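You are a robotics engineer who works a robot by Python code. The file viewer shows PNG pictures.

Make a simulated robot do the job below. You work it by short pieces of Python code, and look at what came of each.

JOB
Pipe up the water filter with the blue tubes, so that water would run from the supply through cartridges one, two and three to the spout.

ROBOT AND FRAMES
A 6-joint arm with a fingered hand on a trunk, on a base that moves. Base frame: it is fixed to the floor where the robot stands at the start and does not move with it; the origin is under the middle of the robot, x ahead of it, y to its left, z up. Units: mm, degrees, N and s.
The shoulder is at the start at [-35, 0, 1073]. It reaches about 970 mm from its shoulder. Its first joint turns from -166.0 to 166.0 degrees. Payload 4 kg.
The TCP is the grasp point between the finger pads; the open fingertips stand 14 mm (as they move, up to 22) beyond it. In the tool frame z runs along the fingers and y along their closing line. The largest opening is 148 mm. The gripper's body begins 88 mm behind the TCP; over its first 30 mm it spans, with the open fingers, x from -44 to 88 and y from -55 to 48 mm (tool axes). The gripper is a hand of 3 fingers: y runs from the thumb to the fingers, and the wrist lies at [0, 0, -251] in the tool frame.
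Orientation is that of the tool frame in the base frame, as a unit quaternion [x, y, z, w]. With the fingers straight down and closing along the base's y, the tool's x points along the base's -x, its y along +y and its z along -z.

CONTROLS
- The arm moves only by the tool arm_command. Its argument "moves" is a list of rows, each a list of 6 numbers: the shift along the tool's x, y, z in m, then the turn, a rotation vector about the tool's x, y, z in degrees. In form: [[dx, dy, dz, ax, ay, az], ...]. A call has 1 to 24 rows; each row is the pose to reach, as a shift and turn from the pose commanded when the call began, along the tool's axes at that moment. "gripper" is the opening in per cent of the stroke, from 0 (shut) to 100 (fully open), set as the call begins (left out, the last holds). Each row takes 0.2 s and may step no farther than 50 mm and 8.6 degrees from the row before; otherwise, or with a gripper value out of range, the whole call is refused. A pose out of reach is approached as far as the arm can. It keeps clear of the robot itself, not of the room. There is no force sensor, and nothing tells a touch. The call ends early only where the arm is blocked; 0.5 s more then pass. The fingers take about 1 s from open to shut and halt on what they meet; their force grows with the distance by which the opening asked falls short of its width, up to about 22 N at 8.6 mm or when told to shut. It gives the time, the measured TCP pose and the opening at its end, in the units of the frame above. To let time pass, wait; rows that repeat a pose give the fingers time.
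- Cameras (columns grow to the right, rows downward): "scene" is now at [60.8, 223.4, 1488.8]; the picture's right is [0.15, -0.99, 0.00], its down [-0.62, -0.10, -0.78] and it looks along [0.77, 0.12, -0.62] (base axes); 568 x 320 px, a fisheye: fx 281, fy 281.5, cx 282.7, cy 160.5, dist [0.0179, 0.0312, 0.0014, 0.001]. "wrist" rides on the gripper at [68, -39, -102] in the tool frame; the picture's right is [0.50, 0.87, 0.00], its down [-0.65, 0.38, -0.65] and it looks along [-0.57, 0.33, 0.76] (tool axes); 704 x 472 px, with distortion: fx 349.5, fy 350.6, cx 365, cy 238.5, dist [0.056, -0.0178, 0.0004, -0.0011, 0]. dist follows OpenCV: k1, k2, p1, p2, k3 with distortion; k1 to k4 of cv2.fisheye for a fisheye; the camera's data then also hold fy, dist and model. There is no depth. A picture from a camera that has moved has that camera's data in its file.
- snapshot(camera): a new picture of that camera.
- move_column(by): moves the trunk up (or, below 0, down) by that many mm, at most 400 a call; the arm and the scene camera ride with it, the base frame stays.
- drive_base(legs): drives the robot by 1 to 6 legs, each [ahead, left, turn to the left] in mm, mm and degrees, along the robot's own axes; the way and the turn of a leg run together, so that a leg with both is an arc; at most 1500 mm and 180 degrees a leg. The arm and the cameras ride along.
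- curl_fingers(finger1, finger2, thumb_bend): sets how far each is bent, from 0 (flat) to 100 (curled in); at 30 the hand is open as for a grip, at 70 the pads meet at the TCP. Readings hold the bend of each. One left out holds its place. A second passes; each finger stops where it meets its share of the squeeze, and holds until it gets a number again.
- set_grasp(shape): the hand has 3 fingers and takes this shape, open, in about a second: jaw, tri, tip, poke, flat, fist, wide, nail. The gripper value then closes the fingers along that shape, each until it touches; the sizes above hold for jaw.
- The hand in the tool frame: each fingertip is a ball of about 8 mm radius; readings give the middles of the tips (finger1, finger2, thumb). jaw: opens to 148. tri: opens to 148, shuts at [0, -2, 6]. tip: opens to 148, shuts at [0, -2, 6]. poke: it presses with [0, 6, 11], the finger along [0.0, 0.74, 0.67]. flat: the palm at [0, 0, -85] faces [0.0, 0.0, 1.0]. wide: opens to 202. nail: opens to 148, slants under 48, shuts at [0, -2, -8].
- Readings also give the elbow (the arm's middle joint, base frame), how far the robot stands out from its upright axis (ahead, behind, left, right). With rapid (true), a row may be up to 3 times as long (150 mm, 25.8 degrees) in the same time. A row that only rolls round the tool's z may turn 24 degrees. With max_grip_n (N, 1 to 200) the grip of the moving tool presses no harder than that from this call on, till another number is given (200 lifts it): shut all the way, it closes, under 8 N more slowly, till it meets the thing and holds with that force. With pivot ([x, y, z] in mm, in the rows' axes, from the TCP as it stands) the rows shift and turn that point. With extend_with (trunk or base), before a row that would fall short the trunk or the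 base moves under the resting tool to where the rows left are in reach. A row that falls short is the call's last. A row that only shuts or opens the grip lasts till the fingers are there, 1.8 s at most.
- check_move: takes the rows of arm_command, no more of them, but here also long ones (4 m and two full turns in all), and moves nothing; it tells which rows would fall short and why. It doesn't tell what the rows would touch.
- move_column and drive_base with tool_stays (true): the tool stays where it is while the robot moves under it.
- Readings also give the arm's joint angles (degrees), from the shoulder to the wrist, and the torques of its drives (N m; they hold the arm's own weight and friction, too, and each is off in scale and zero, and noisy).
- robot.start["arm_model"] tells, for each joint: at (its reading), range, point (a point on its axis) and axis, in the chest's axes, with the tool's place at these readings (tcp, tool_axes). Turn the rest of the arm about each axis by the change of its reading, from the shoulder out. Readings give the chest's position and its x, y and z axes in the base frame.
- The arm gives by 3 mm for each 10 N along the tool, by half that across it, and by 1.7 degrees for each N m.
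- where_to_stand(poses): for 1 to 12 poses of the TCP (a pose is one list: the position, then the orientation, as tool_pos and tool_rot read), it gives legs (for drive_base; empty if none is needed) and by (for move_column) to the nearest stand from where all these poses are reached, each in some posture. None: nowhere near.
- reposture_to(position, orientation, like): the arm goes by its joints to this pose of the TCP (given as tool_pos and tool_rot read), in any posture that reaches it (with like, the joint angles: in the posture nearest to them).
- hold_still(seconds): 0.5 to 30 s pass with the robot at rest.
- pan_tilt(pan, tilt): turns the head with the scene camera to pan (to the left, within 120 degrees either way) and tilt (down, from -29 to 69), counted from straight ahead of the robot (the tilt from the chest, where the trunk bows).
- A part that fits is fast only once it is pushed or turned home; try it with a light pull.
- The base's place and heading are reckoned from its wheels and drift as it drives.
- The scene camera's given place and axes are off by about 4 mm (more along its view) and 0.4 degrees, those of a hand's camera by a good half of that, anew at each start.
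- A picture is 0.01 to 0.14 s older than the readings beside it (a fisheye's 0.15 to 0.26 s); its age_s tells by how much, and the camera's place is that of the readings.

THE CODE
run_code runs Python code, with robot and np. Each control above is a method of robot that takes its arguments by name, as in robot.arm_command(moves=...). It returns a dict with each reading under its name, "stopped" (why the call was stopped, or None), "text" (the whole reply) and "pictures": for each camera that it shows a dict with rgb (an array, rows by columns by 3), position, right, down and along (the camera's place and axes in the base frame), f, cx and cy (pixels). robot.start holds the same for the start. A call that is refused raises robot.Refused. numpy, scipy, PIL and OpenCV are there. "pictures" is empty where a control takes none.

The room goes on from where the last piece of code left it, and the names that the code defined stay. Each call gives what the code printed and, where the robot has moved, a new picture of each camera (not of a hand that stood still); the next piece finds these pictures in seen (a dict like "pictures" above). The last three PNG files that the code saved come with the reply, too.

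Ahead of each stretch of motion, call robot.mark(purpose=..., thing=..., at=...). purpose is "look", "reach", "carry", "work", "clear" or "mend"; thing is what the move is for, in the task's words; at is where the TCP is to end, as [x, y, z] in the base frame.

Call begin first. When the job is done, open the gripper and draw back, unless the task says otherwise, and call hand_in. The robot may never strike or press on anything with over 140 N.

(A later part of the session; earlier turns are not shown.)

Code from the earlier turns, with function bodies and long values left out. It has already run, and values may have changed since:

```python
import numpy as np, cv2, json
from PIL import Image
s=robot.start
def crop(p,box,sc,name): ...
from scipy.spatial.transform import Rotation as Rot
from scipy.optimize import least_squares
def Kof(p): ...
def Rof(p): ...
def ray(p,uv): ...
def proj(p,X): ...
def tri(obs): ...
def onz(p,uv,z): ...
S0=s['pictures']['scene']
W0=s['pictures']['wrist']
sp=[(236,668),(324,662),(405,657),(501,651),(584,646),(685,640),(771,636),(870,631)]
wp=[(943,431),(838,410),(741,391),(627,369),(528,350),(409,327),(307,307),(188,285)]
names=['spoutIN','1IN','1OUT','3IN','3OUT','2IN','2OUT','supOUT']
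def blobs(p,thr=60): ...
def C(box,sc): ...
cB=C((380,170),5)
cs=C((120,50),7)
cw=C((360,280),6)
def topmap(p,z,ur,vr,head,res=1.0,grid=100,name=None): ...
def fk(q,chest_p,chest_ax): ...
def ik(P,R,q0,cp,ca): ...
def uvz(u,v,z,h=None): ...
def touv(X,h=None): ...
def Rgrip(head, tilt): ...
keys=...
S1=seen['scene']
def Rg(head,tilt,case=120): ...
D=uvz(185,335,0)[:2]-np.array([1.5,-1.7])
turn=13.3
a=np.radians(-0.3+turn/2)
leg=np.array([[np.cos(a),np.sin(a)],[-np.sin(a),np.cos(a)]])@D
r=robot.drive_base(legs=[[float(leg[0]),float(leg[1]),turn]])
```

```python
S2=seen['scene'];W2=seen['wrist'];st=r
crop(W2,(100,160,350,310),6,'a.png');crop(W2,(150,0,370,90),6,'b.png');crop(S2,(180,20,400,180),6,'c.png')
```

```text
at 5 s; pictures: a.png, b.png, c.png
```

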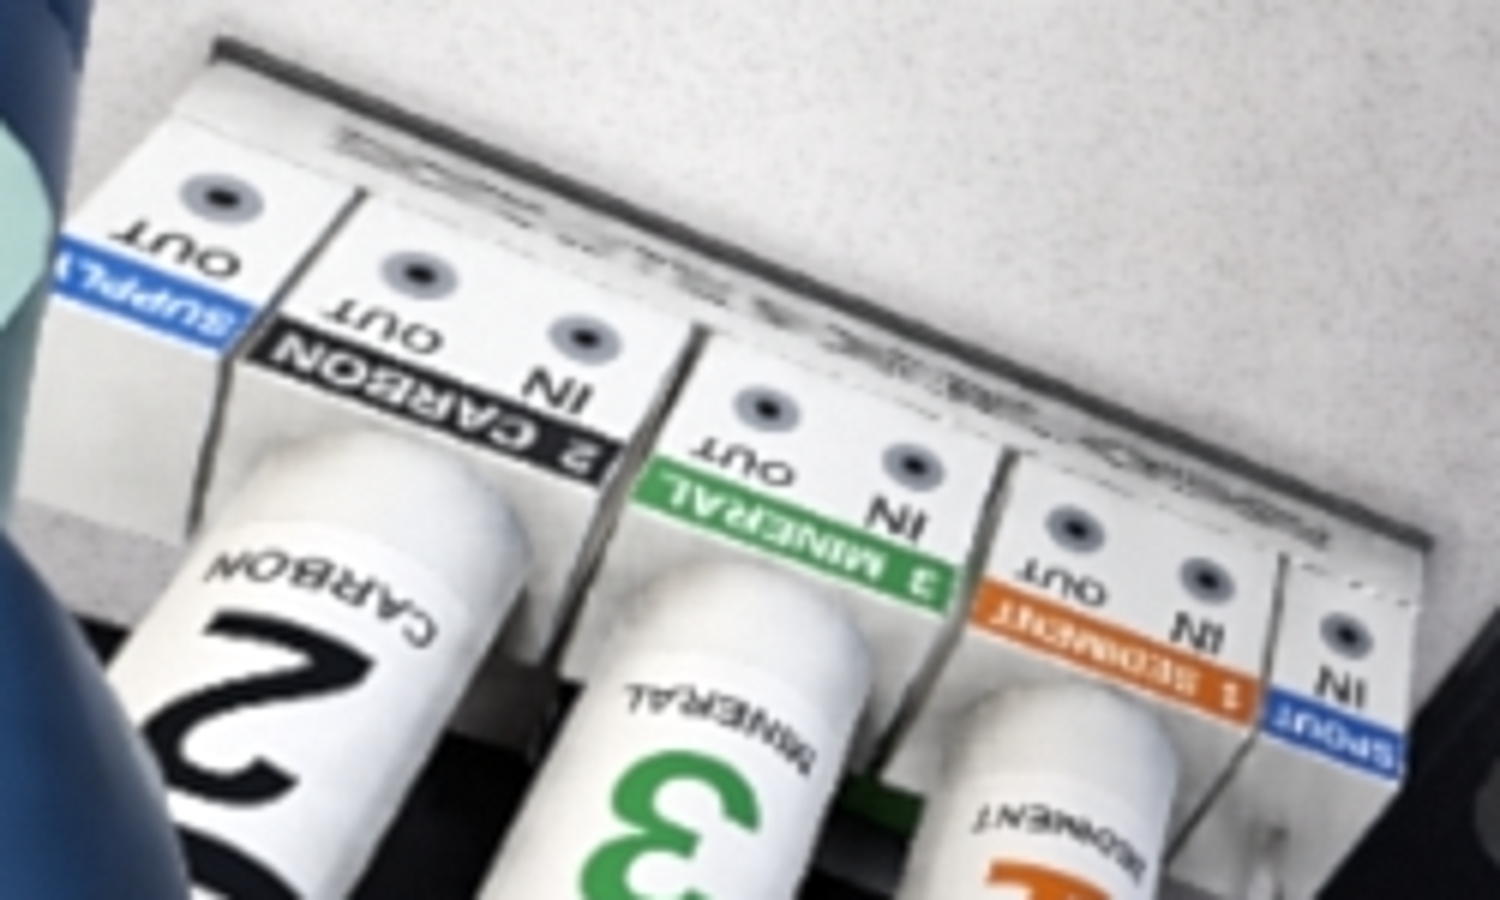

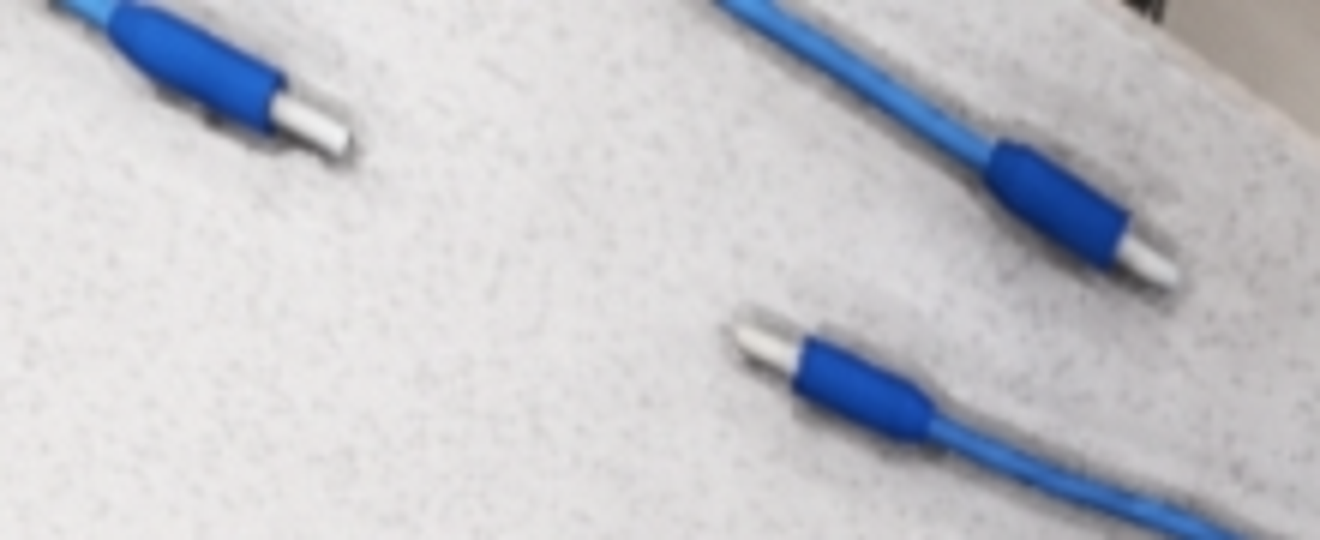

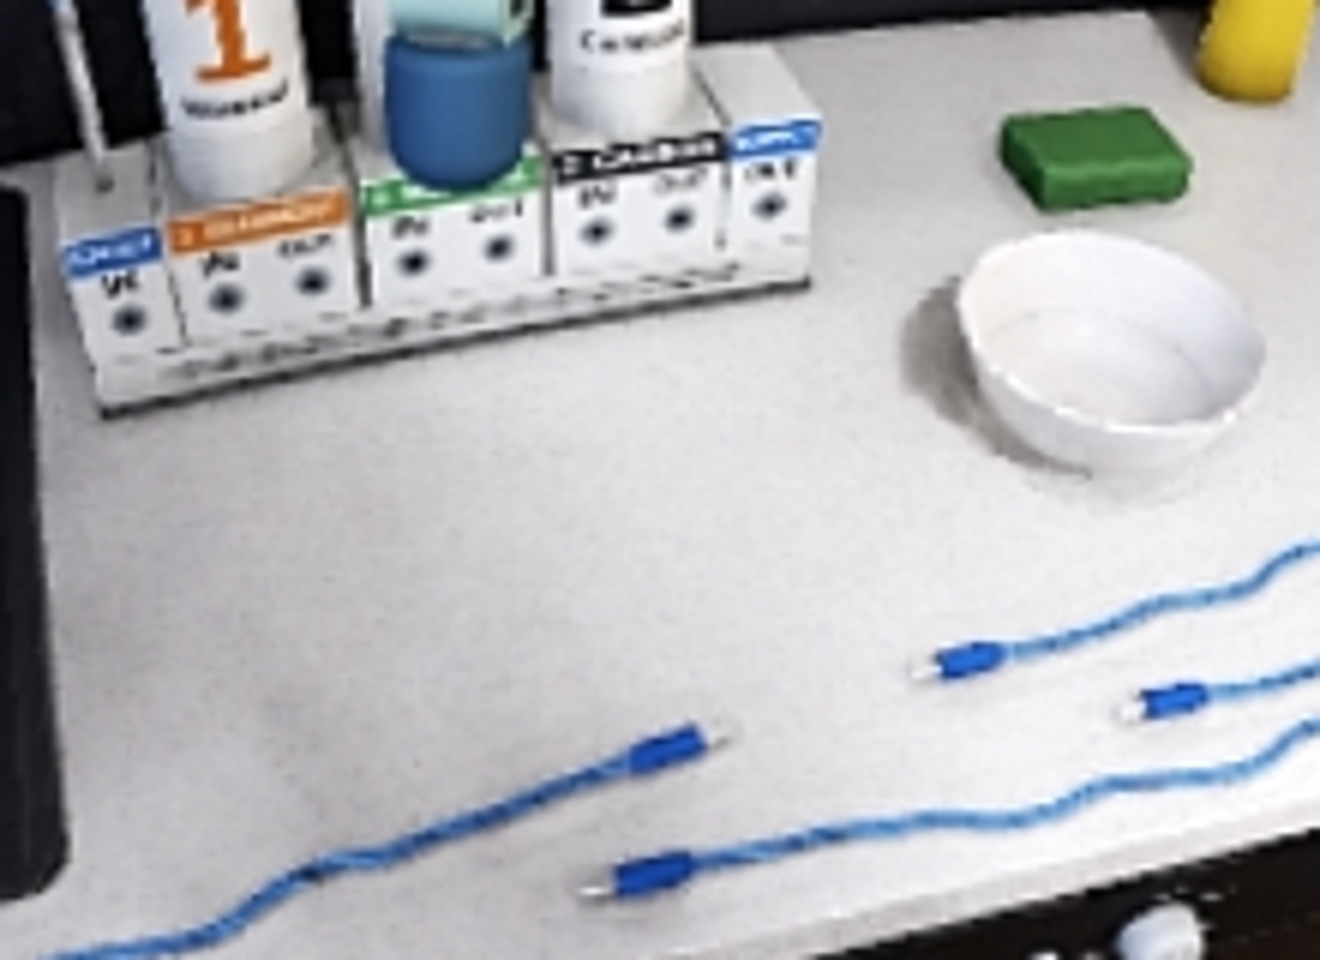

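```python
cw2=C((100,160),6);cb2=C((150,0),6);cs2=C((180,20),6)
wp2=[(1346,635),(1207,580),(1075,528),(913,466),(767,409),(585,338),(419,274),(221,197)]
sp2=[(128,319),(226,298),(313,281),(414,262),(498,247),(596,231),(679,218),(769,205)]
for n,a,b,c,d in zip(names,sp,wp,sp2,wp2):
    X,e=tri([(W0,cw(*b)),(W2,cw2(*d))]);Y,e2=tri([(S2,cs2(*c)),(W2,cw2(*d))]);Z,e3=tri([(S0,cs(*a)),(W0,cw(*b)),(S2,cs2(*c)),(W2,cw2(*d))])
    print(n,touv(X),e,touv(Y),e2,touv(Z))
F2={'baseL':((956,323),(1430,545)),'baseR':((122,155),(218,45)),'top 1/3':((708,509),(958,622)),'top 3/2':((484,457),(612,492)),'bot 1/3':((676,338),(1010,453)),'bot 3/2':((459,287),(700,326)),'bot2/s':((247,250),(360,190)),'bot s/1':((873,372),(1285,555)),'topL':((1040,565),(1400,778)),'num3':((655,742),(690,830))}
for n,(a,b) in F2.items():
    X,e=tri([(W0,cw(*a)),(W2,cw2(*b))]);print(n,touv(X),e)
for n,a,b,c in [('A_l',cB(287,275),cb2(198,68),cs2(969,660)),('C_l',cB(770,238),cb2(1057,203),cs2(653,875)),('D_r',cB(632,332),cb2(865,390),cs2(668,750))]:
    X,e=tri([(W0,a),(W2,b)]);Y,e2=tri([(S2,c),(W2,b)]);print(n,touv(X),e,touv(Y),e2)
```

```text
spoutIN [879.7 574.2 974.9] [array([-0.4,  0.7]), array([ 0.7, -0.8])] [922.8 591.3 937.9] [array([1.2, 1. ]), array([0.9, 2.2])] [890.9 589.  963.6]
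1IN [879.4 528.1 974.7] [array([-0.4,  0.6]), array([ 0.7, -0.8])] [920.3 540.7 939.6] [array([1.3, 0.9]), array([1. , 2.3])] [889.  540.8 964.9]
1OUT [879.4 486.4 974.3] [array([-0.3,  0.5]), array([ 0.6, -0.7])] [920.4 495.9 938.7] [array([1.4, 0.9]), array([1.2, 2.4])] [888.4 498.  965.1]
3IN [879.6 438.  974.2] [array([-0.3,  0.5]), array([ 0.6, -0.6])] [920.3 443.7 938.5] [array([1.5, 0.8]), array([1.4, 2.5])] [887.5 448.4 965.7]
3OUT [879.3 396.6 974.1] [array([-0.2,  0.4]), array([ 0.5, -0.5])] [920.  399.4 938.3] [array([1.7, 0.8]), array([1.8, 2.7])] [887.  406.5 966. ]
2IN [879.3 347.9 973.7] [array([-0.2,  0.3]), array([ 0.4, -0.4])] [918.2 347.6 939.3] [array([1.9, 0.8]), array([2.3, 3. ])] [886.7 357.  966. ]
2OUT [878.6 306.4 974. ] [array([-0.2,  0.3]), array([ 0.4, -0.4])] [914.8 303.7 942. ] [array([2. , 0.7]), array([2.9, 3.1])] [885.3 315.  966.9]
supOUT [878.5 259.5 973.8] [array([-0.1,  0.2]), array([ 0.3, -0.3])] [909.9 255.8 945.9] [array([2.2, 0.6]), array([3.7, 3.3])] [885.1 267.6 967. ]
baseL [878.4 599.3 921.9] [array([-0.5,  0.8]), array([ 0.8, -0.9])]
baseR [877.2 235.2 920.9] [array([-0.1,  0.1]), array([ 0.2, -0.2])]
top 1/3 [ 884.8  462.9 1022.2] [array([ 0.1, -0.3]), array([-0.2,  0.3])]
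top 3/2 [ 882.   371.4 1020.9] [array([-0.1,  0.2]), array([ 0.3, -0.3])]
bot 1/3 [877.2 462.  957.1] [array([-0.3,  0.5]), array([ 0.5, -0.6])]
bot 3/2 [879.3 371.7 951.8] [array([-0.3,  0.6]), array([ 0.7, -0.7])]
bot2/s [876.8 283.7 954.4] [array([-0.1,  0.2]), array([ 0.3, -0.3])]
bot s/1 [878.2 550.2 953.8] [array([-0.3,  0.4]), array([ 0.5, -0.5])]
topL [ 877.4  594.7 1026.3] [array([-0.2,  0.3]), array([ 0.3, -0.4])]
num3 [ 887.1  420.  1110.3] [array([ 0.2, -0.6]), array([-0.5,  0.7])]
A_l [618.8 259.7 922.6] [array([-0.2,  0.2]), array([ 0.3, -0.3])] [626.7 260.  907.6] [array([2.1, 0.2]), array([4. , 4.3])]
C_l [552.8 419.1 922.3] [array([-0.5,  0.4]), array([ 0.6, -0.6])] [560.  423.  904.6] [array([1.9, 0.5]), array([2.1, 3.6])]
D_r [607.  397.1 921.4] [array([-0.3,  0.3]), array([ 0.5, -0.5])] [615.1 400.5 906.3] [array([1.9, 0.5]), array([2.2, 3.3])]
at 5 s; pictures: none, as the robot has not moved
```

```python
r1=robot.snapshot(camera='scene');r2=robot.snapshot(camera='wrist')
S3=r1['pictures']['scene'];W3=r2['pictures']['wrist']
for p in (S2,S3,W2,W3): print(p['position'],np.round(p['along'],4).tolist(),p['age_s'])
print(r2['text'])
def shift(a,b,box):
    g=lambda p: cv2.cvtColor(p['rgb'],cv2.COLOR_RGB2GRAY)[box[1]:box[3],box[0]:box[2]].astype(np.float32)
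    return cv2.phaseCorrelate(g(a),g(b))
print(shift(S2,S3,(180,50,400,180)),shift(W2,W3,(150,10,560,310)))
```

```text
[ 102.3  571.7 1463.4] [0.5457, -0.0245, -0.8376] 0.226
[ 102.3  571.7 1463.4] [0.5457, -0.0245, -0.8376] 0.226
[ 338.7  501.9 1431.1] [0.4835, 0.4428, -0.7551] 0.026
[ 338.7  501.9 1431.1] [0.4835, 0.4428, -0.7551] 0.026
taken
((0.4979827839099329, 0.4932778606098509), 0.9991208467836733) ((0.002311800328868685, -0.005077837912381256), 0.9968283196437506)
at 5 s; pictures: none, as the robot has not moved
```

```python
from scipy.interpolate import CubicSpline, PchipInterpolator
from scipy.spatial.transform import Slerp, RotationSpline
def pose(r): return np.array(r['tool_pos'],float),Rot.from_quat(r['tool_rot']).as_matrix()
def rows_from(P0,R0,poses):
    return [list(map(float,np.r_[R0.T@(P-P0)/1000,np.degrees(Rot.from_matrix(R0.T@R).as_rotvec())])) for P,R in poses]
def plan(wps,vmax=42,wmax=7.5,nmin=2,ease=0.25):
    # wps: list of (P,R), first is the start; smooth path, eased ends
    Ps=np.array([w[0] for w in wps]);Rs=Rot.from_matrix([w[1] for w in wps])
    d=[max(np.linalg.norm(Ps[i+1]-Ps[i])/vmax,np.degrees((Rs[i].inv()*Rs[i+1]).magnitude())/wmax,1e-3) for i in range(len(wps)-1)]
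    t=np.r_[0,np.cumsum(d)]
    if len(wps)>2: fp=PchipInterpolator(t,touv(Ps));fr=Slerp(t,Rs)
    else: fp=lambda x: touv(Ps[0])+(touv(Ps[1])-touv(Ps[0]))*(np.array(x)[:,None]/t[1]);fr=Slerp(t,Rs)
    tt=np.linspace(0,t[-1],600);PP=np.array([uvz(*p) for p in fp(tt)]);RR=fr(tt)
    c=np.maximum(np.linalg.norm(np.diff(PP,axis=0),axis=1)/vmax,np.degrees((RR[:-1].inv()*RR[1:]).magnitude())/wmax)+1e-9
    c=np.r_[0,np.cumsum(c)];L=c[-1]
    n=max(nmin,int(np.ceil(L+2)) if L>1.5 else int(np.ceil(L+1)))
    w=np.ones(n)
    if n>=4: w[[0,-1]]=0.35;w[[1,-2]]=0.75
    elif n==3: w[[0,-1]]=0.6
    sfr=np.cumsum(w)/w.sum()*L;ts=np.clip(np.interp(sfr,c,tt),0,t[-1]);ts[-1]=t[-1]
    return [(uvz(*p),R) for p,R in zip(fp(ts),fr(ts).as_matrix())]
LOG=[]
def brief(r):
    P,R=pose(r)
    print('t',r['clock'],'stopped',r['stopped'],'uvz',touv(P),'q',r['joint angles'],'\n  bend',r['bend'],'tips',r['fingertips'],'tq',r['joint torques'])
def checkpath(ps):
    q=np.array(st['joint angles']);out=[]
    for P,R in ps:
        q,e=ik(P,R,q,np.array(st['chest position']),st['chest axes']);out.append(np.r_[q,e])
    out=np.array(out);print('n',len(ps),'qmin',out.min(0),'qmax',out.max(0),'end',out[-1]);return out
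def go(wps,dry=False,**kw):
    global st,Wl
    pk={k:kw.pop(k) for k in('vmax','wmax','nmin') if k in kw}
    P0,R0=pose(st);ps=plan([(P0,R0)]+wps,**pk)
    o=checkpath(ps)
    if dry: return ps
    assert o[:,-1].max()<3,'reach'
    k=int(np.ceil(len(ps)/24));m=int(np.ceil(len(ps)/k))
    for i in range(k):
        ch=ps[i*m:(i+1)*m]
        st=robot.arm_command(moves=rows_from(P0,R0,ch),**kw);P0,R0=ch[-1];LOG.append(st)
        if st['stopped']: break
    brief(st);P,R=pose(st);print('  err',touv(P-ps[-1][0]),np.degrees(Rot.from_matrix(R@ps[-1][1].T).as_rotvec()))
    Wl=st['pictures'].get('wrist');return st
topmap(W3,895,(500,720),(200,950),13,res=0.5,grid=50,name='a.png');topmap(S3,895,(480,1000),(-350,950),13,name='b.png')
```

```text
at 5 s; pictures: a.png, b.png
```

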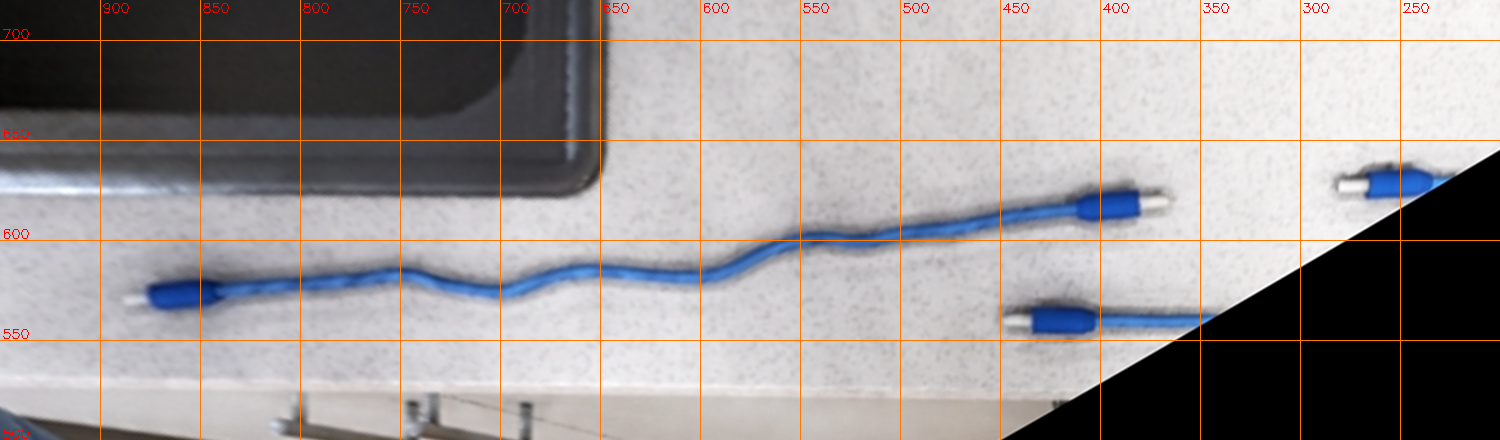

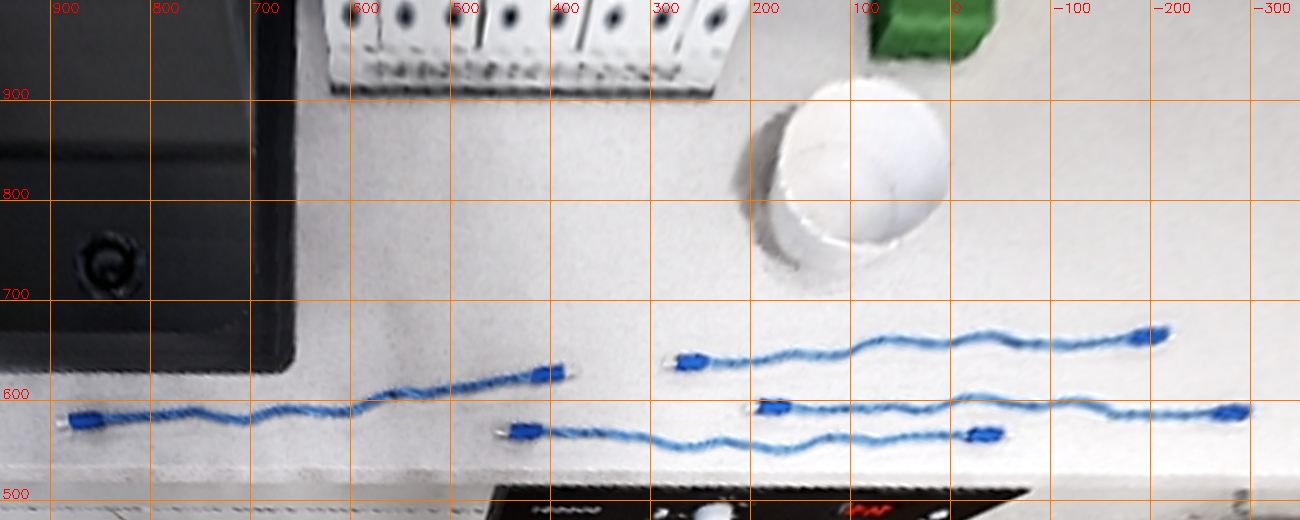

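```python
TILT=30
robot.mark(purpose="reach",thing="far end of the first blue tube",at=list(uvz(580,845,975)))
go([(uvz(580,845,975),Rg(13+94,TILT))],gripper=33)
W4=Wl
```

```text
n 15 qmin [-42.9  -6.2   0.   72.4  -3.5  42.6 -99.7   0. ] qmax [-23.6  31.9   0.   91.7  25.6 104.3 -67.7   0. ] end [-42.9  31.9   0.   82.6  25.6  42.6 -99.7   0. ]
t 8.4 stopped None uvz [579.9 848.2 975.8] q [-43.2, 31.8, 0.0, 82.2, 25.3, 42.8, -98.9] 
  bend [57.0, 57.0, 57.0] tips [[28.7, 15.9, 6.0], [-27.7, 16.2, 6.2], [0.4, -31.9, 5.8]] tq [-2.15, -20.9, -0.15, -6.9, 0.33, -0.2, -0.11]
  err [-0.1  3.2  0.8] [-0.   0.1 -0.1]
at 8 s; pictures: scene, wrist
```

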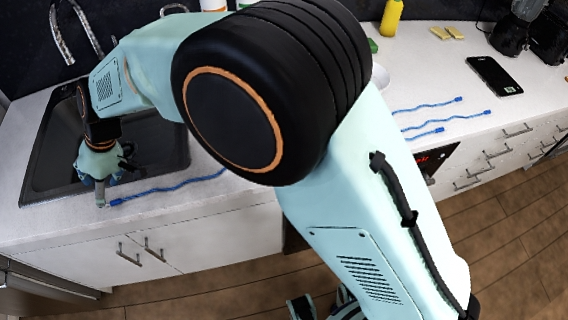

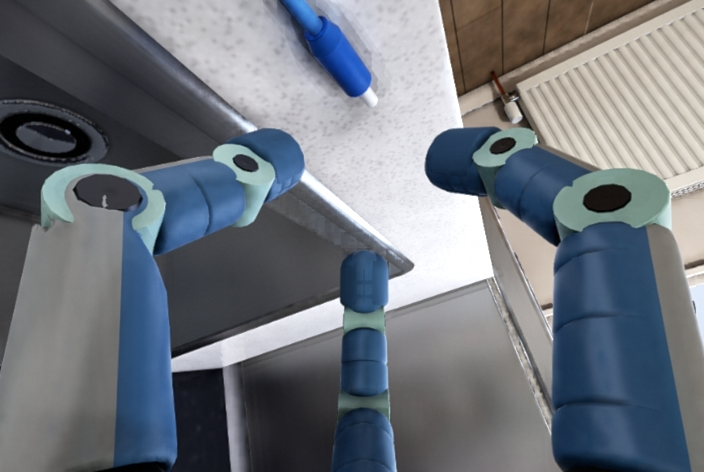

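```python
def camtool(p,r):
    P,R=pose(r);q=dict(p);q['position']=R.T@(p['position']-P)
    for k in('right','down','along'): q[k]=R.T@p[k]
    return q
WT=camtool(W4,st);print(WT['position'],[np.round(WT[k],3).tolist() for k in('right','down','along')])
print('tips',proj(WT,st['fingertips']))
def onplane(p,uv,n,c):
    d=ray(p,uv);return p['position']+d*(c-p['position']@n)/(d@n)
for off in (8,10):
  for nm,uv in [('k1',(606,199)),('k2',(503,145))]:
    X=onplane(WT,uv,np.array([0.5,-0.866,0]),off);print(off,nm,'rho',X@[0.866,0.5,0],'z',X[2])
  for nm,uv in [('k1',(108,193)),('k2',(246,163))]:
    X=onplane(WT,uv,np.array([1,0,0]),off);print(off,nm,'rho',-X[1],'z',X[2])
crop(W4,(270,0,420,130),8,'a.png');crop(W3,(520,160,580,205),16,'b.png');crop(W4,(200,110,560,330),4,'c.png')
print(st['chest position'],st['robot x, y, heading'])
```

```text
Traceback (most recent call last):
  File "code14", line 6, in <module>
    WT=camtool(W4,st);print(WT['position'],[np.round(WT[k],3).tolist() for k in('right','down','along')])
  File "code14", line 3, in camtool
    P,R=pose(r);q=dict(p);q['position']=R.T@(p['position']-P)
                  ~~~~^^^
TypeError: 'NoneType' object is not iterable
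at 8 s; pictures: none, as the robot has not moved
```

```python
W4=seen['wrist'];S4=seen['scene']
def snap(c='wrist'): return robot.snapshot(camera=c)['pictures'][c]
WT=camtool(W4,st);print(WT['position'],[np.round(WT[k],3).tolist() for k in('right','down','along')])
print('tips',proj(WT,st['fingertips']))
def onplane(p,uv,n,c):
    d=ray(p,uv);return p['position']+d*(c-p['position']@n)/(d@n)
for off in (8,10):
  for nm,uv in [('k1',(606,199)),('k2',(503,145))]:
    X=onplane(WT,uv,np.array([0.5,-0.866,0]),off);print(off,nm,'rho',X@[0.866,0.5,0],'z',X[2])
  for nm,uv in [('k1',(108,193)),('k2',(246,163))]:
    X=onplane(WT,uv,np.array([1,0,0]),off);print(off,nm,'rho',-X[1],'z',X[2])
crop(W4,(270,0,420,130),8,'a.png');crop(W3,(520,160,580,205),16,'b.png');crop(W4,(200,110,560,330),4,'c.png')
print(st['chest position'],st['robot x, y, heading'])
```

```text
[  68.6  -39.5 -102.5] [[0.499, 0.867, -0.001], [-0.657, 0.377, -0.653], [-0.566, 0.327, 0.757]]
tips [[444.9 170.4]
 [365.2 268.5]
 [286.3 172.4]]
8 k1 rho 61.537859799697884 z -42.23801861353957
8 k2 rho 51.20961175292197 z -6.996297878832195
8 k1 rho 64.13161880779694 z -41.84657119758792
8 k2 rho 44.18837800827191 z -10.954978354100831
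10 k1 rho 60.81499210791452 z -44.23081482753933
10 k2 rho 50.82822077495185 z -10.154270116017074
10 k1 rho 63.31807239615251 z -43.84850456307796
10 k2 rho 44.03295221042295 z -13.976324474400485
[38.3, 362.2, 1076.9] [103.7, 374.9, 12.4]
at 8 s; pictures: a.png, b.png, c.png
```

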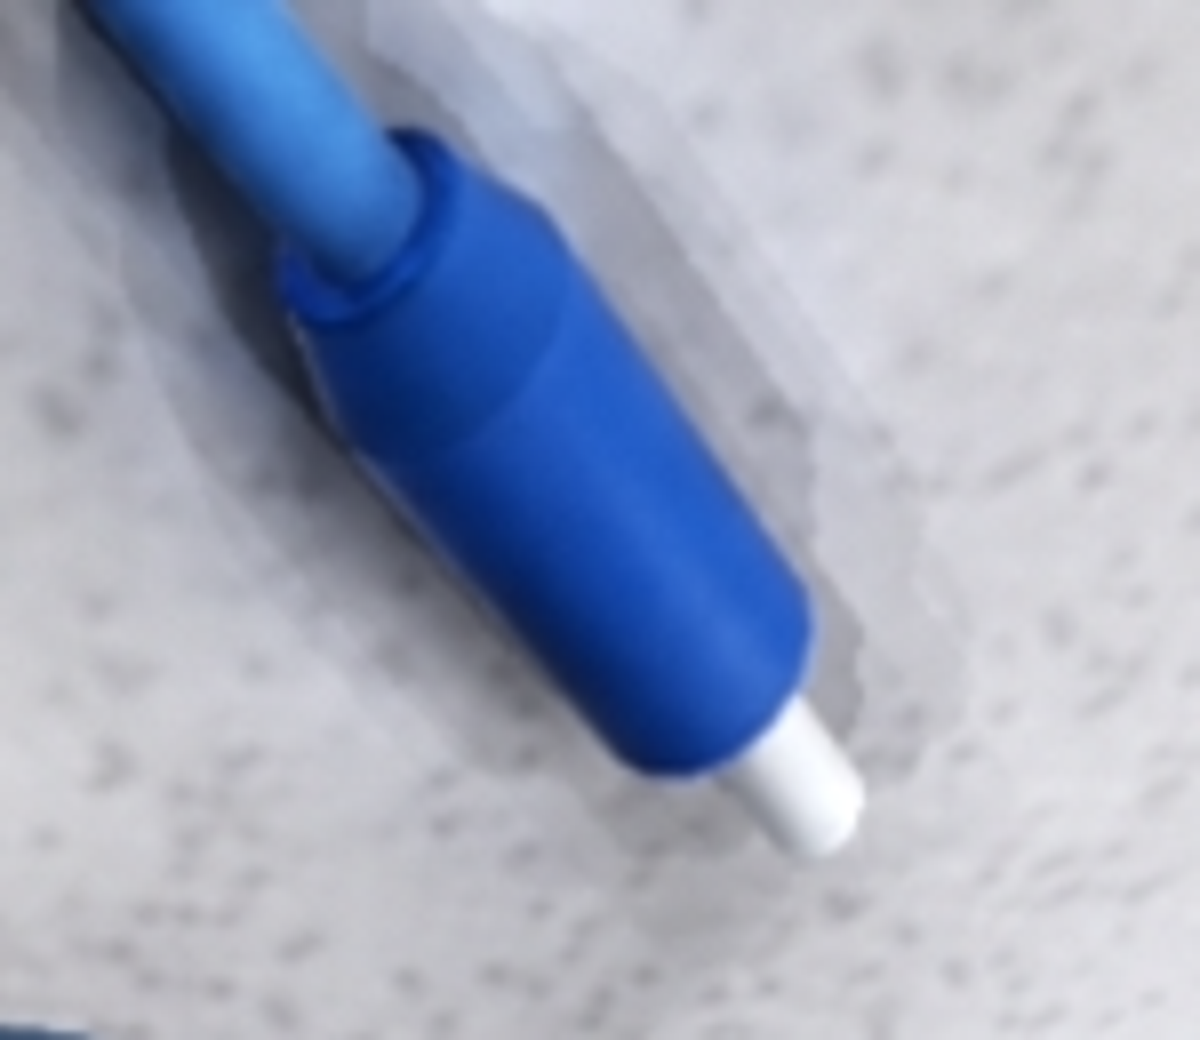

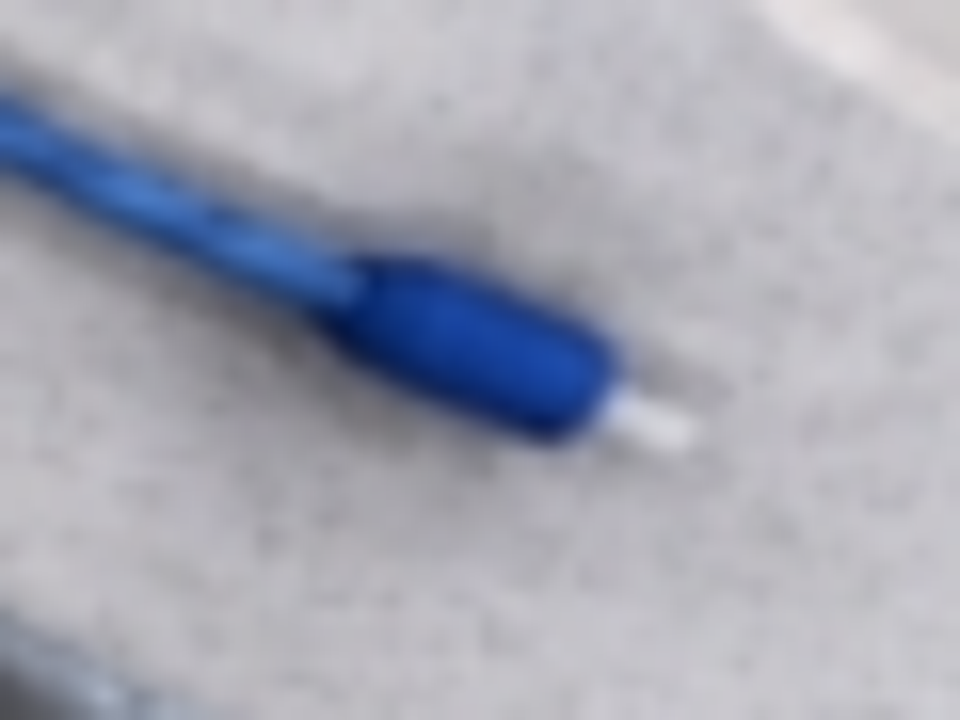

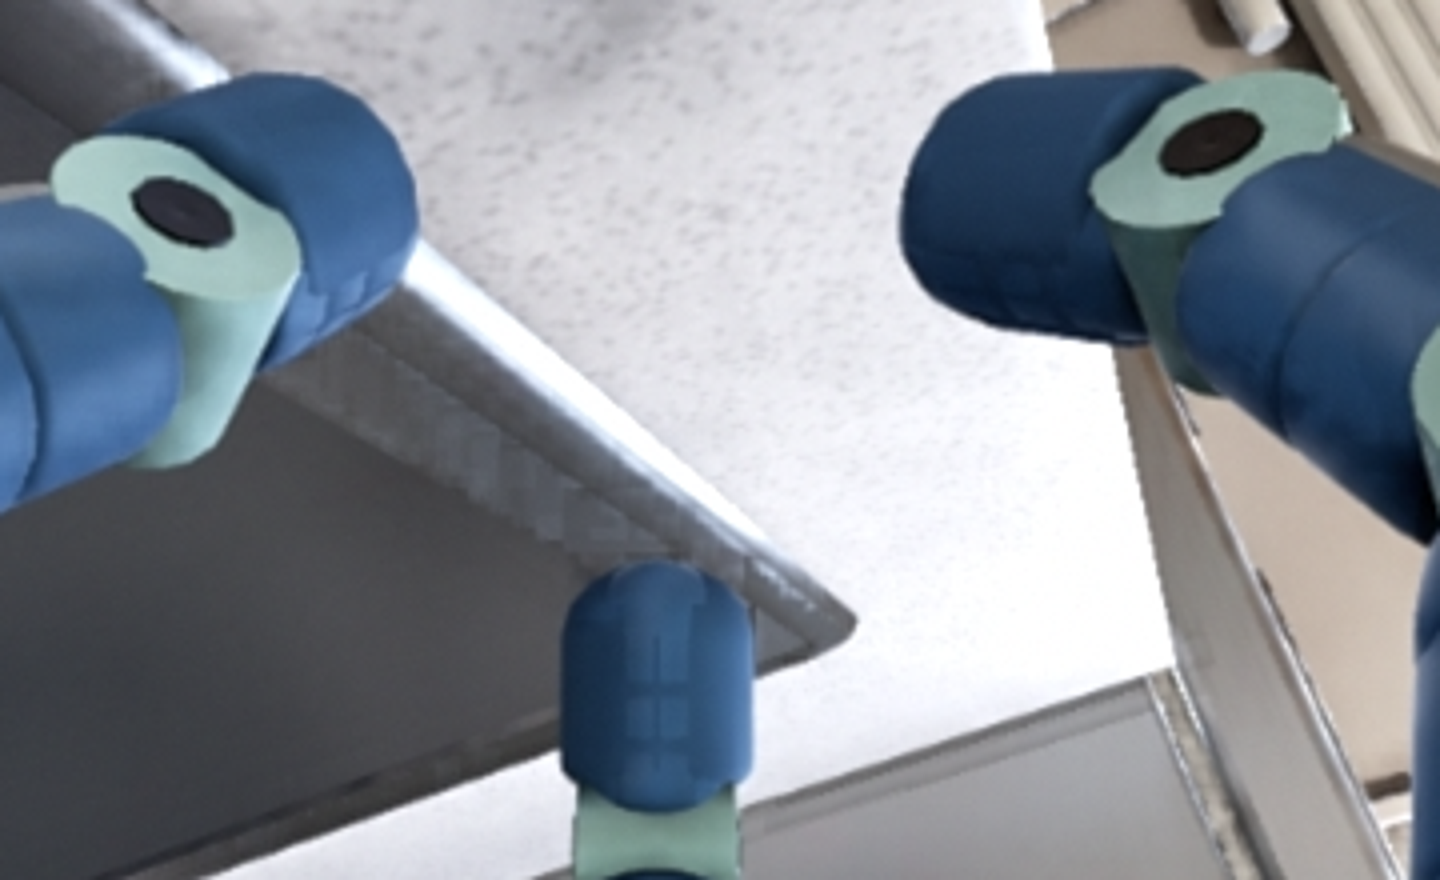

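```python
from scipy.spatial import ConvexHull
from scipy.ndimage import map_coordinates, gaussian_filter
DIM=dict(r=6.5,L=26.,Lt=6.,rt=4.7,tip=15.,rtip=3.17)
def dirv(h,e): h,e=np.radians([h,e]);return np.array([np.cos(h)*np.cos(e),np.sin(h)*np.cos(e),np.sin(e)])
def circ(Cc,d,r,n=72):
    a=np.cross(d,[0.3,0.2,1.]);a/=np.linalg.norm(a);b=np.cross(d,a);t=np.linspace(0,2*np.pi,n,endpoint=False)
    return Cc+r*(np.cos(t)[:,None]*a+np.sin(t)[:,None]*b)
def sil(p,F,d,part='sleeve',D=None):
    D=D or DIM
    if part=='sleeve': prof=[(0,D['r']-0.5),(-0.5,D['r']),(-D['L'],D['r']),(-D['L']-D['Lt'],D['rt'])]
    else: prof=[(0,D['rtip']),(D['tip']-1,D['rtip']),(D['tip'],D['rtip']-0.8)]
    uv=proj(p,np.vstack([circ(F+s_*d,d,r_) for s_,r_ in prof]));return uv[ConvexHull(uv).vertices]
def sdist(poly,pts):
    a=poly;b=np.roll(poly,-1,0);e=b-a;n=np.c_[e[:,1],-e[:,0]];n/=np.linalg.norm(n,axis=1)[:,None]+1e-12
    return ((pts[:,None,:]-a[None])*n[None]).sum(2).max(1)
def resample(poly,step=1.0):
    q=np.vstack([poly,poly[:1]]);c=np.r_[0,np.cumsum(np.linalg.norm(np.diff(q,axis=0),axis=1))];t=np.arange(0,c[-1],step)
    f=lambda t: np.c_[np.interp(t%c[-1],c,q[:,0]),np.interp(t%c[-1],c,q[:,1])]
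    e=f(t+.7)-f(t-.7);n=np.c_[e[:,1],-e[:,0]];return f(t),n/np.linalg.norm(n,axis=1)[:,None]
def samp(im,uv): return np.stack([map_coordinates(im[...,c].astype(float),[uv[...,1],uv[...,0]],order=1,mode='nearest') for c in range(3)],-1)
def isplug(c): return (c[...,2]>1.45*c[...,1])&(c[...,2]-c[...,0]>35)
def edges(p,poly,w=4.0,part='sleeve',fingers=False):
    pts,n=resample(poly);t=np.arange(-w-2,w+2.01,0.25);out=[]
    cols=samp(p['rgb'],pts[:,None,:]+t[None,:,None]*n[:,None,:])
    for P_,n_,c in zip(pts,n,cols):
        lum=c@[0.3,0.59,0.11]
        g=np.gradient(gaussian_filter(lum,1.5))*(1 if part=='sleeve' else -1);g[np.abs(t)>w]=0;k=np.argmax(g)
        ci,co=c[max(k-7,0)],c[min(k+7,len(t)-1)]
        if part=='sleeve':
            if not(ci[2]>1.3*ci[1] and ci[2]-ci[0]>25) or (co[2]-co[0]>45 and not fingers) or g[k]<1.2: continue
        else:
            if ci[2]-ci[0]>35 or co[2]-co[0]>45 or g[k]<1.5: continue
        ww=np.clip(g[max(k-4,0):k+5]-0.4*g[k],0,None);out.append(P_+n_*(t[max(k-4,0):k+5]@ww/ww.sum()))
    return np.array(out).reshape(-1,2)
def show(p,polys=(),pts=(),box=None,sc=8,name='a.png',pad=14):
    if box is None:
        a=np.vstack(list(polys));box=(int(max(a[:,0].min()-pad,0)),int(max(a[:,1].min()-pad,0)),int(min(a[:,0].max()+pad,p['rgb'].shape[1])),int(min(a[:,1].max()+pad,p['rgb'].shape[0])))
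    im=Image.fromarray(p['rgb']).crop(box);im=np.array(im.resize((im.width*sc,im.height*sc),Image.BICUBIC))
    T=lambda u:((np.array(u).reshape(-1,2)-box[:2]+.5)*sc-.5).round().astype(np.int32)
    for q in polys: cv2.polylines(im,[T(q)],True,(255,60,0),1,cv2.LINE_AA)
    for q in pts:
        for u in T(q): cv2.circle(im,tuple(map(int,u)),2,(0,255,0),-1)
    if name: Image.fromarray(im).save(name)
    return im,box
c4=C((270,0),8);c3=C((520,160),16)
F0,e=tri([(W4,c4(715,680)),(W3,c3(575,392))]);T0,e2=tri([(W4,c4(830,825)),(W3,c3(685,432))]);print(touv(F0),e,touv(T0),e2)
# shape from the near picture, scale from both
x=np.r_[F0,13+94,26,6,4.7,15,3.17,6.5]
def unpack(x): return x[:3],dirv(x[3],0),dict(L=x[4],Lt=x[5],rt=x[6],tip=x[7],rtip=x[8],r=x[9])
for it in range(4):
    F,d,D=unpack(x);w=4 if it<2 else 2
    off=(np.zeros(2) if it==0 else off)
    e4=edges(W4,sil(W4,F,d,D=D),w);t4=edges(W4,sil(W4,F,d,'tip',D),w,'tip');e3=edges(W3,sil(W3,F,d,D=D),2)
    def res(x):
        F,d,D=unpack(x);return np.r_[sdist(sil(W4,F,d,D=D),e4),sdist(sil(W4,F,d,'tip',D),t4),0.3*sdist(sil(W3,F,d,D=D),e3),0.3*(x[5:7]-[6,4.7])]
    o=least_squares(res,x,loss='soft_l1',f_scale=0.3,diff_step=None,x_scale=1.0);x=o.x
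    print(touv(x[:3]),np.round(x[3:],2).tolist(),len(e4),len(t4),len(e3),np.std(o.fun).round(2))
F,d,D=unpack(x)
show(W4,[sil(W4,F,d,D=D),sil(W4,F,d,'tip',D)],[e4,t4]);_=show(W3,[sil(W3,F,d,D=D),sil(W3,F,d,'tip',D)],[e3],sc=16,name='b.png')
```

```text
[570.4 870.5 896.2] [array([-0.8,  2.3]), array([ 0. , -0.6])] [568.1 884.2 897.7] [array([-0.6,  1.2]), array([ 0.1, -0.3])]
[567.4 856.  908.8] [108.81, 24.83, 6.06, 4.89, 15.29, 2.66, 6.66] 149 39 46 0.61
[566.5 851.3 913.5] [108.83, 25.69, 5.76, 4.46, 14.92, 2.31, 6.44] 181 40 46 0.75
[566.5 850.8 914.1] [108.72, 25.24, 6.24, 4.43, 14.73, 2.36, 6.38] 187 39 43 0.56
[566.4 850.2 914.6] [108.69, 25.07, 6.23, 4.41, 14.58, 2.41, 6.35] 184 39 44 0.54
at 8 s; pictures: a.png, b.png
```

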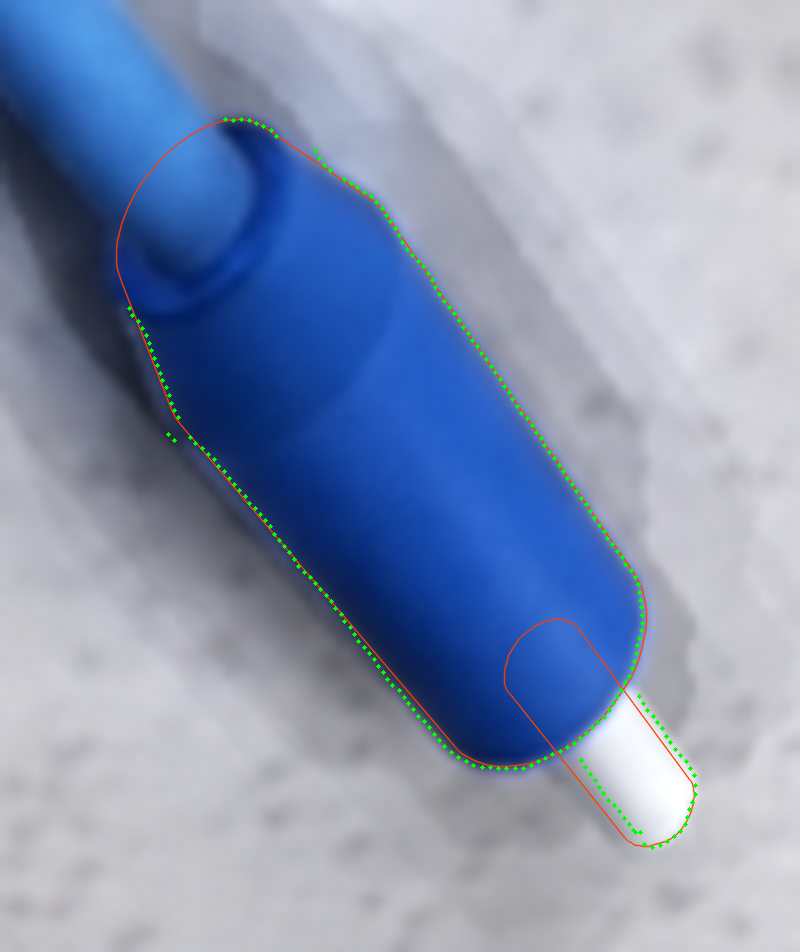

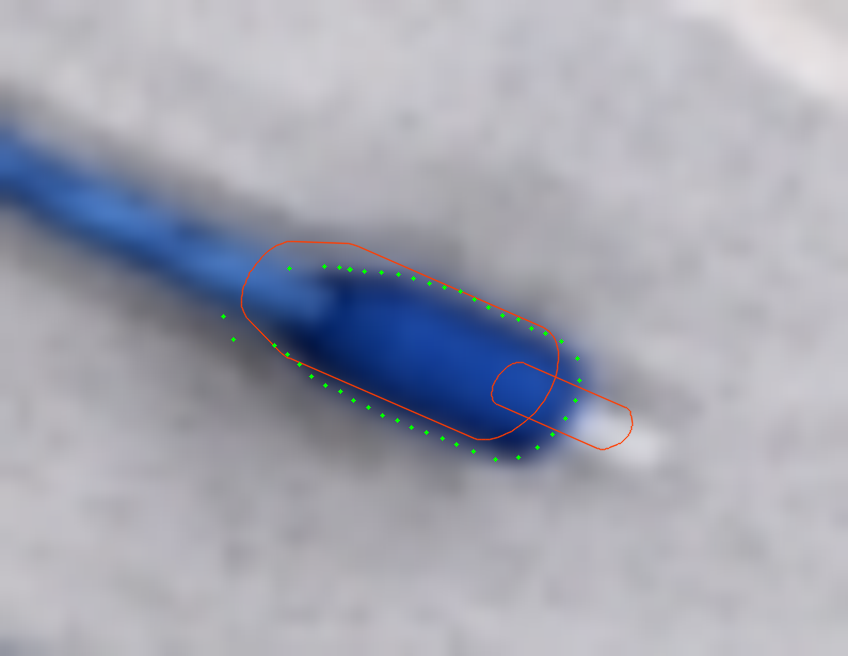

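```python
print(touv(tri([(W4,c4(715,680)),(S3,(110.3,203.6))])[0]))
robot.mark(purpose="reach",thing="far end of the first blue tube",at=list(uvz(568,835,915)))
st=robot.curl_fingers(finger1=95);brief(st)
W5=snap();S5=snap('scene');crop(S5,(50,110,170,230),8,'a.png')
```

```text
[571.9 873.2 898.1]
t 9.7 stopped None uvz [579.9 847.9 976.2] q [-43.1, 31.7, 0.0, 82.4, 25.4, 42.7, -99.0] 
  bend [83.0, 57.0, 57.0] tips [[-8.7, -4.9, -15.5], [-27.7, 16.2, 6.2], [0.4, -31.9, 5.8]] tq [-2.53, -20.18, -0.05, -7.19, 0.28, -0.14, -0.1]
at 10 s; pictures: scene, wrist, a.png
```

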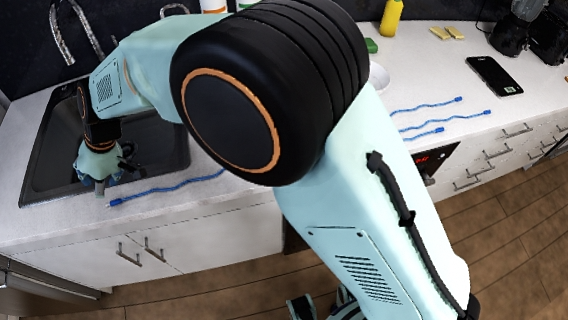

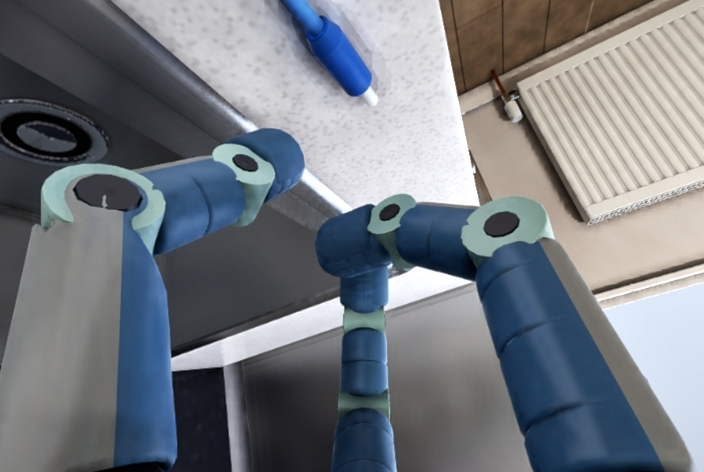

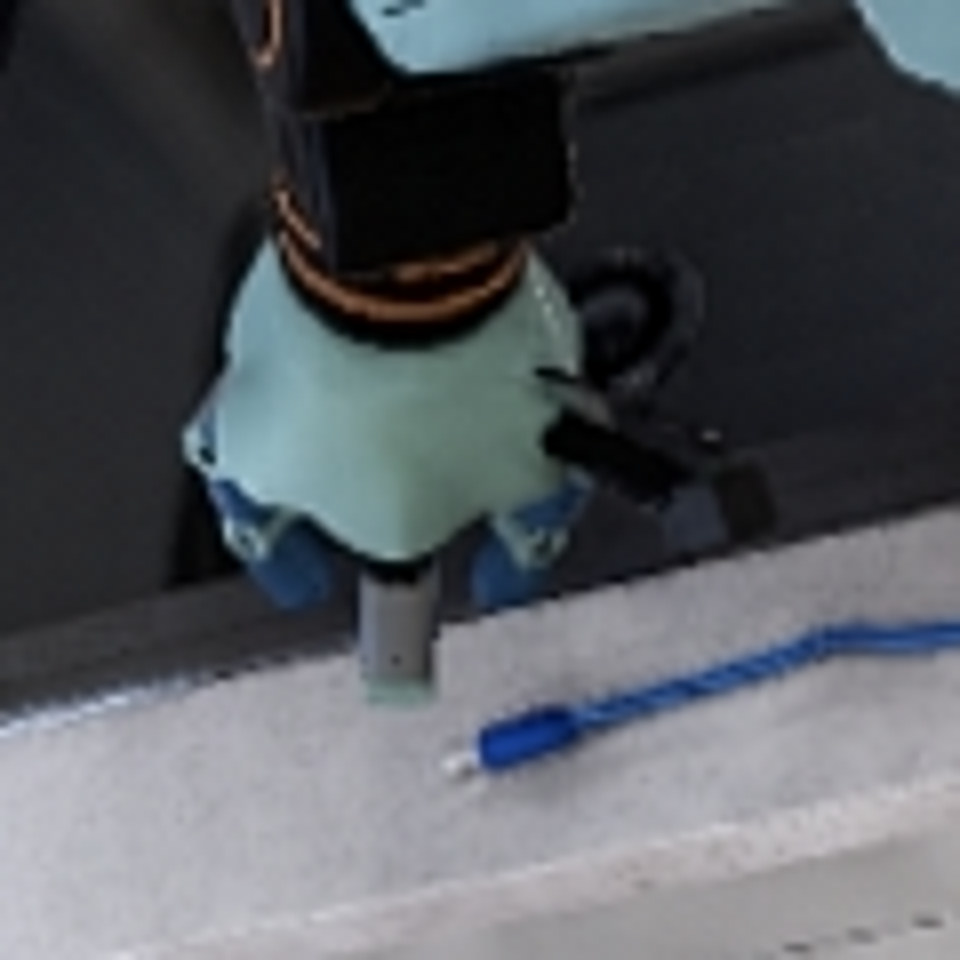

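```python
W5=seen['wrist']
for nm,uv in [('k1',(501,223)),('k2',(389,213))]:
    X=onplane(WT,uv,np.array([0.5,-0.866,0]),9);rho,z=X@[0.866,0.5,0],X[2];print(nm,rho,z,[(t,round((rho+8.4)*np.cos(np.radians(t))+(z-6)*np.sin(np.radians(t)),1)) for t in (25,30,35,40)])
for nm,uv in [('k1',(683,191)),('k2',(652,90))]:
    X=onplane(WT,uv,np.array([0.5,-0.866,0]),9);print('open',nm,X@[0.866,0.5,0],X[2])
for nm,uv in [('k1',(38,186)),('k2',(68,86))]:
    X=onplane(WT,uv,np.array([1,0,0]),9);print('open thumb',nm,-X[1],X[2])
crop(W5,(280,170,580,330),5,'a.png')
print(robot.snapshot(camera='wrist').keys())
```

```text
k1 41.692236747370416 -38.529947876065215 [(25, np.float64(26.6)), (30, np.float64(21.1)), (35, np.float64(15.5)), (40, np.float64(9.7))]
k2 13.89177328872289 -15.856770649209082 [(25, np.float64(11.0)), (30, np.float64(8.4)), (35, np.float64(5.7)), (40, np.float64(3.0))]
open k1 71.16716012483846 -48.13634211192513
open k2 84.10137576763604 -14.856576167980577
open thumb k1 72.47045494833414 -47.31244087281909
open thumb k2 85.69951777093047 -14.434384622696896
dict_keys(['stopped', 'text', 'taken', 'pictures'])
at 10 s; pictures: a.png
```

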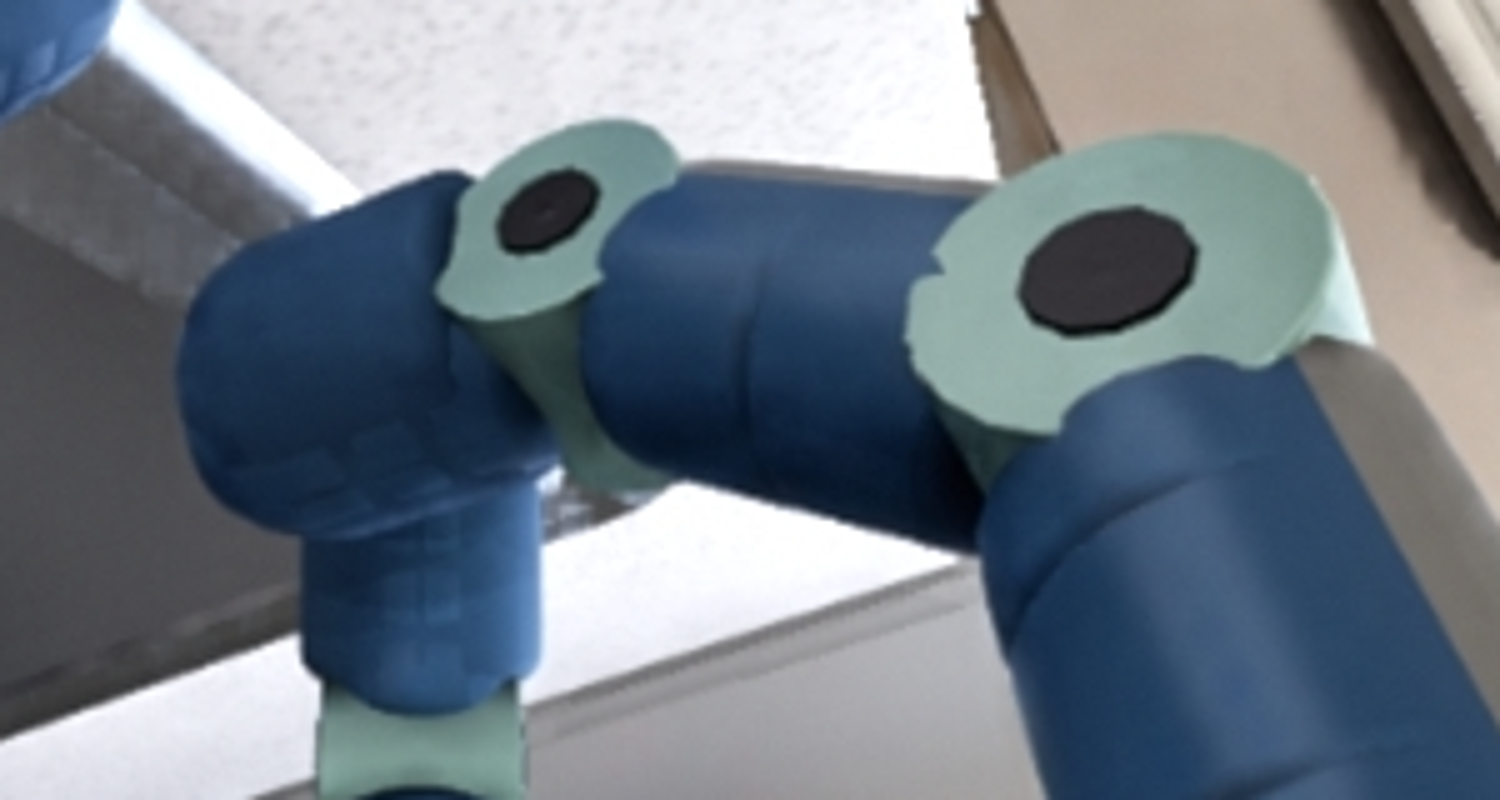

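```python
TILT=38;CASE=30
PINCH=np.array([-7.3,-4.2,6.])
def gpose(Pp,head,tilt=None,case=None):
    case=CASE if case is None else case
    R=Rg(head,TILT if tilt is None else tilt,case)
    a=np.radians(case+180);return np.array(Pp)-R@np.array([8.4*np.cos(a),8.4*np.sin(a),6]),R
Fe=onz(W4,c4(715,680),905);de=dirv(108.7,0);print(touv(Fe))
Pp=Fe-19*de+[0,0,38]
robot.mark(purpose="reach",thing="far end of the first blue tube",at=list(gpose(Pp-[0,0,36],108.7)[0]))
go([gpose(Pp,108.7)])
```

```text
[568.  860.7 905. ]
n 14 qmin [-43.   31.6   0.   82.2  25.6  37.5 -96.7   0. ] qmax [-40.3  32.2   0.   90.   44.1  43.1 -30.    0. ] end [-40.3  31.6   0.   90.   44.1  37.5 -30.    0. ]
t 12.8 stopped None uvz [570.2 845.8 953.3] q [-40.2, 31.7, 0.0, 89.9, 44.2, 37.7, -30.2] 
  bend [95.0, 57.0, 36.0] tips [[-16.6, -9.8, -36.2], [-27.7, 16.2, 6.2], [0.4, -31.9, 5.8]] tq [-2.74, -20.29, -0.15, -6.79, 0.31, 0.0, -0.07]
  err [0.5 1.1 0.4] [0.1 0.1 0.2]
at 13 s; pictures: scene, wrist
```

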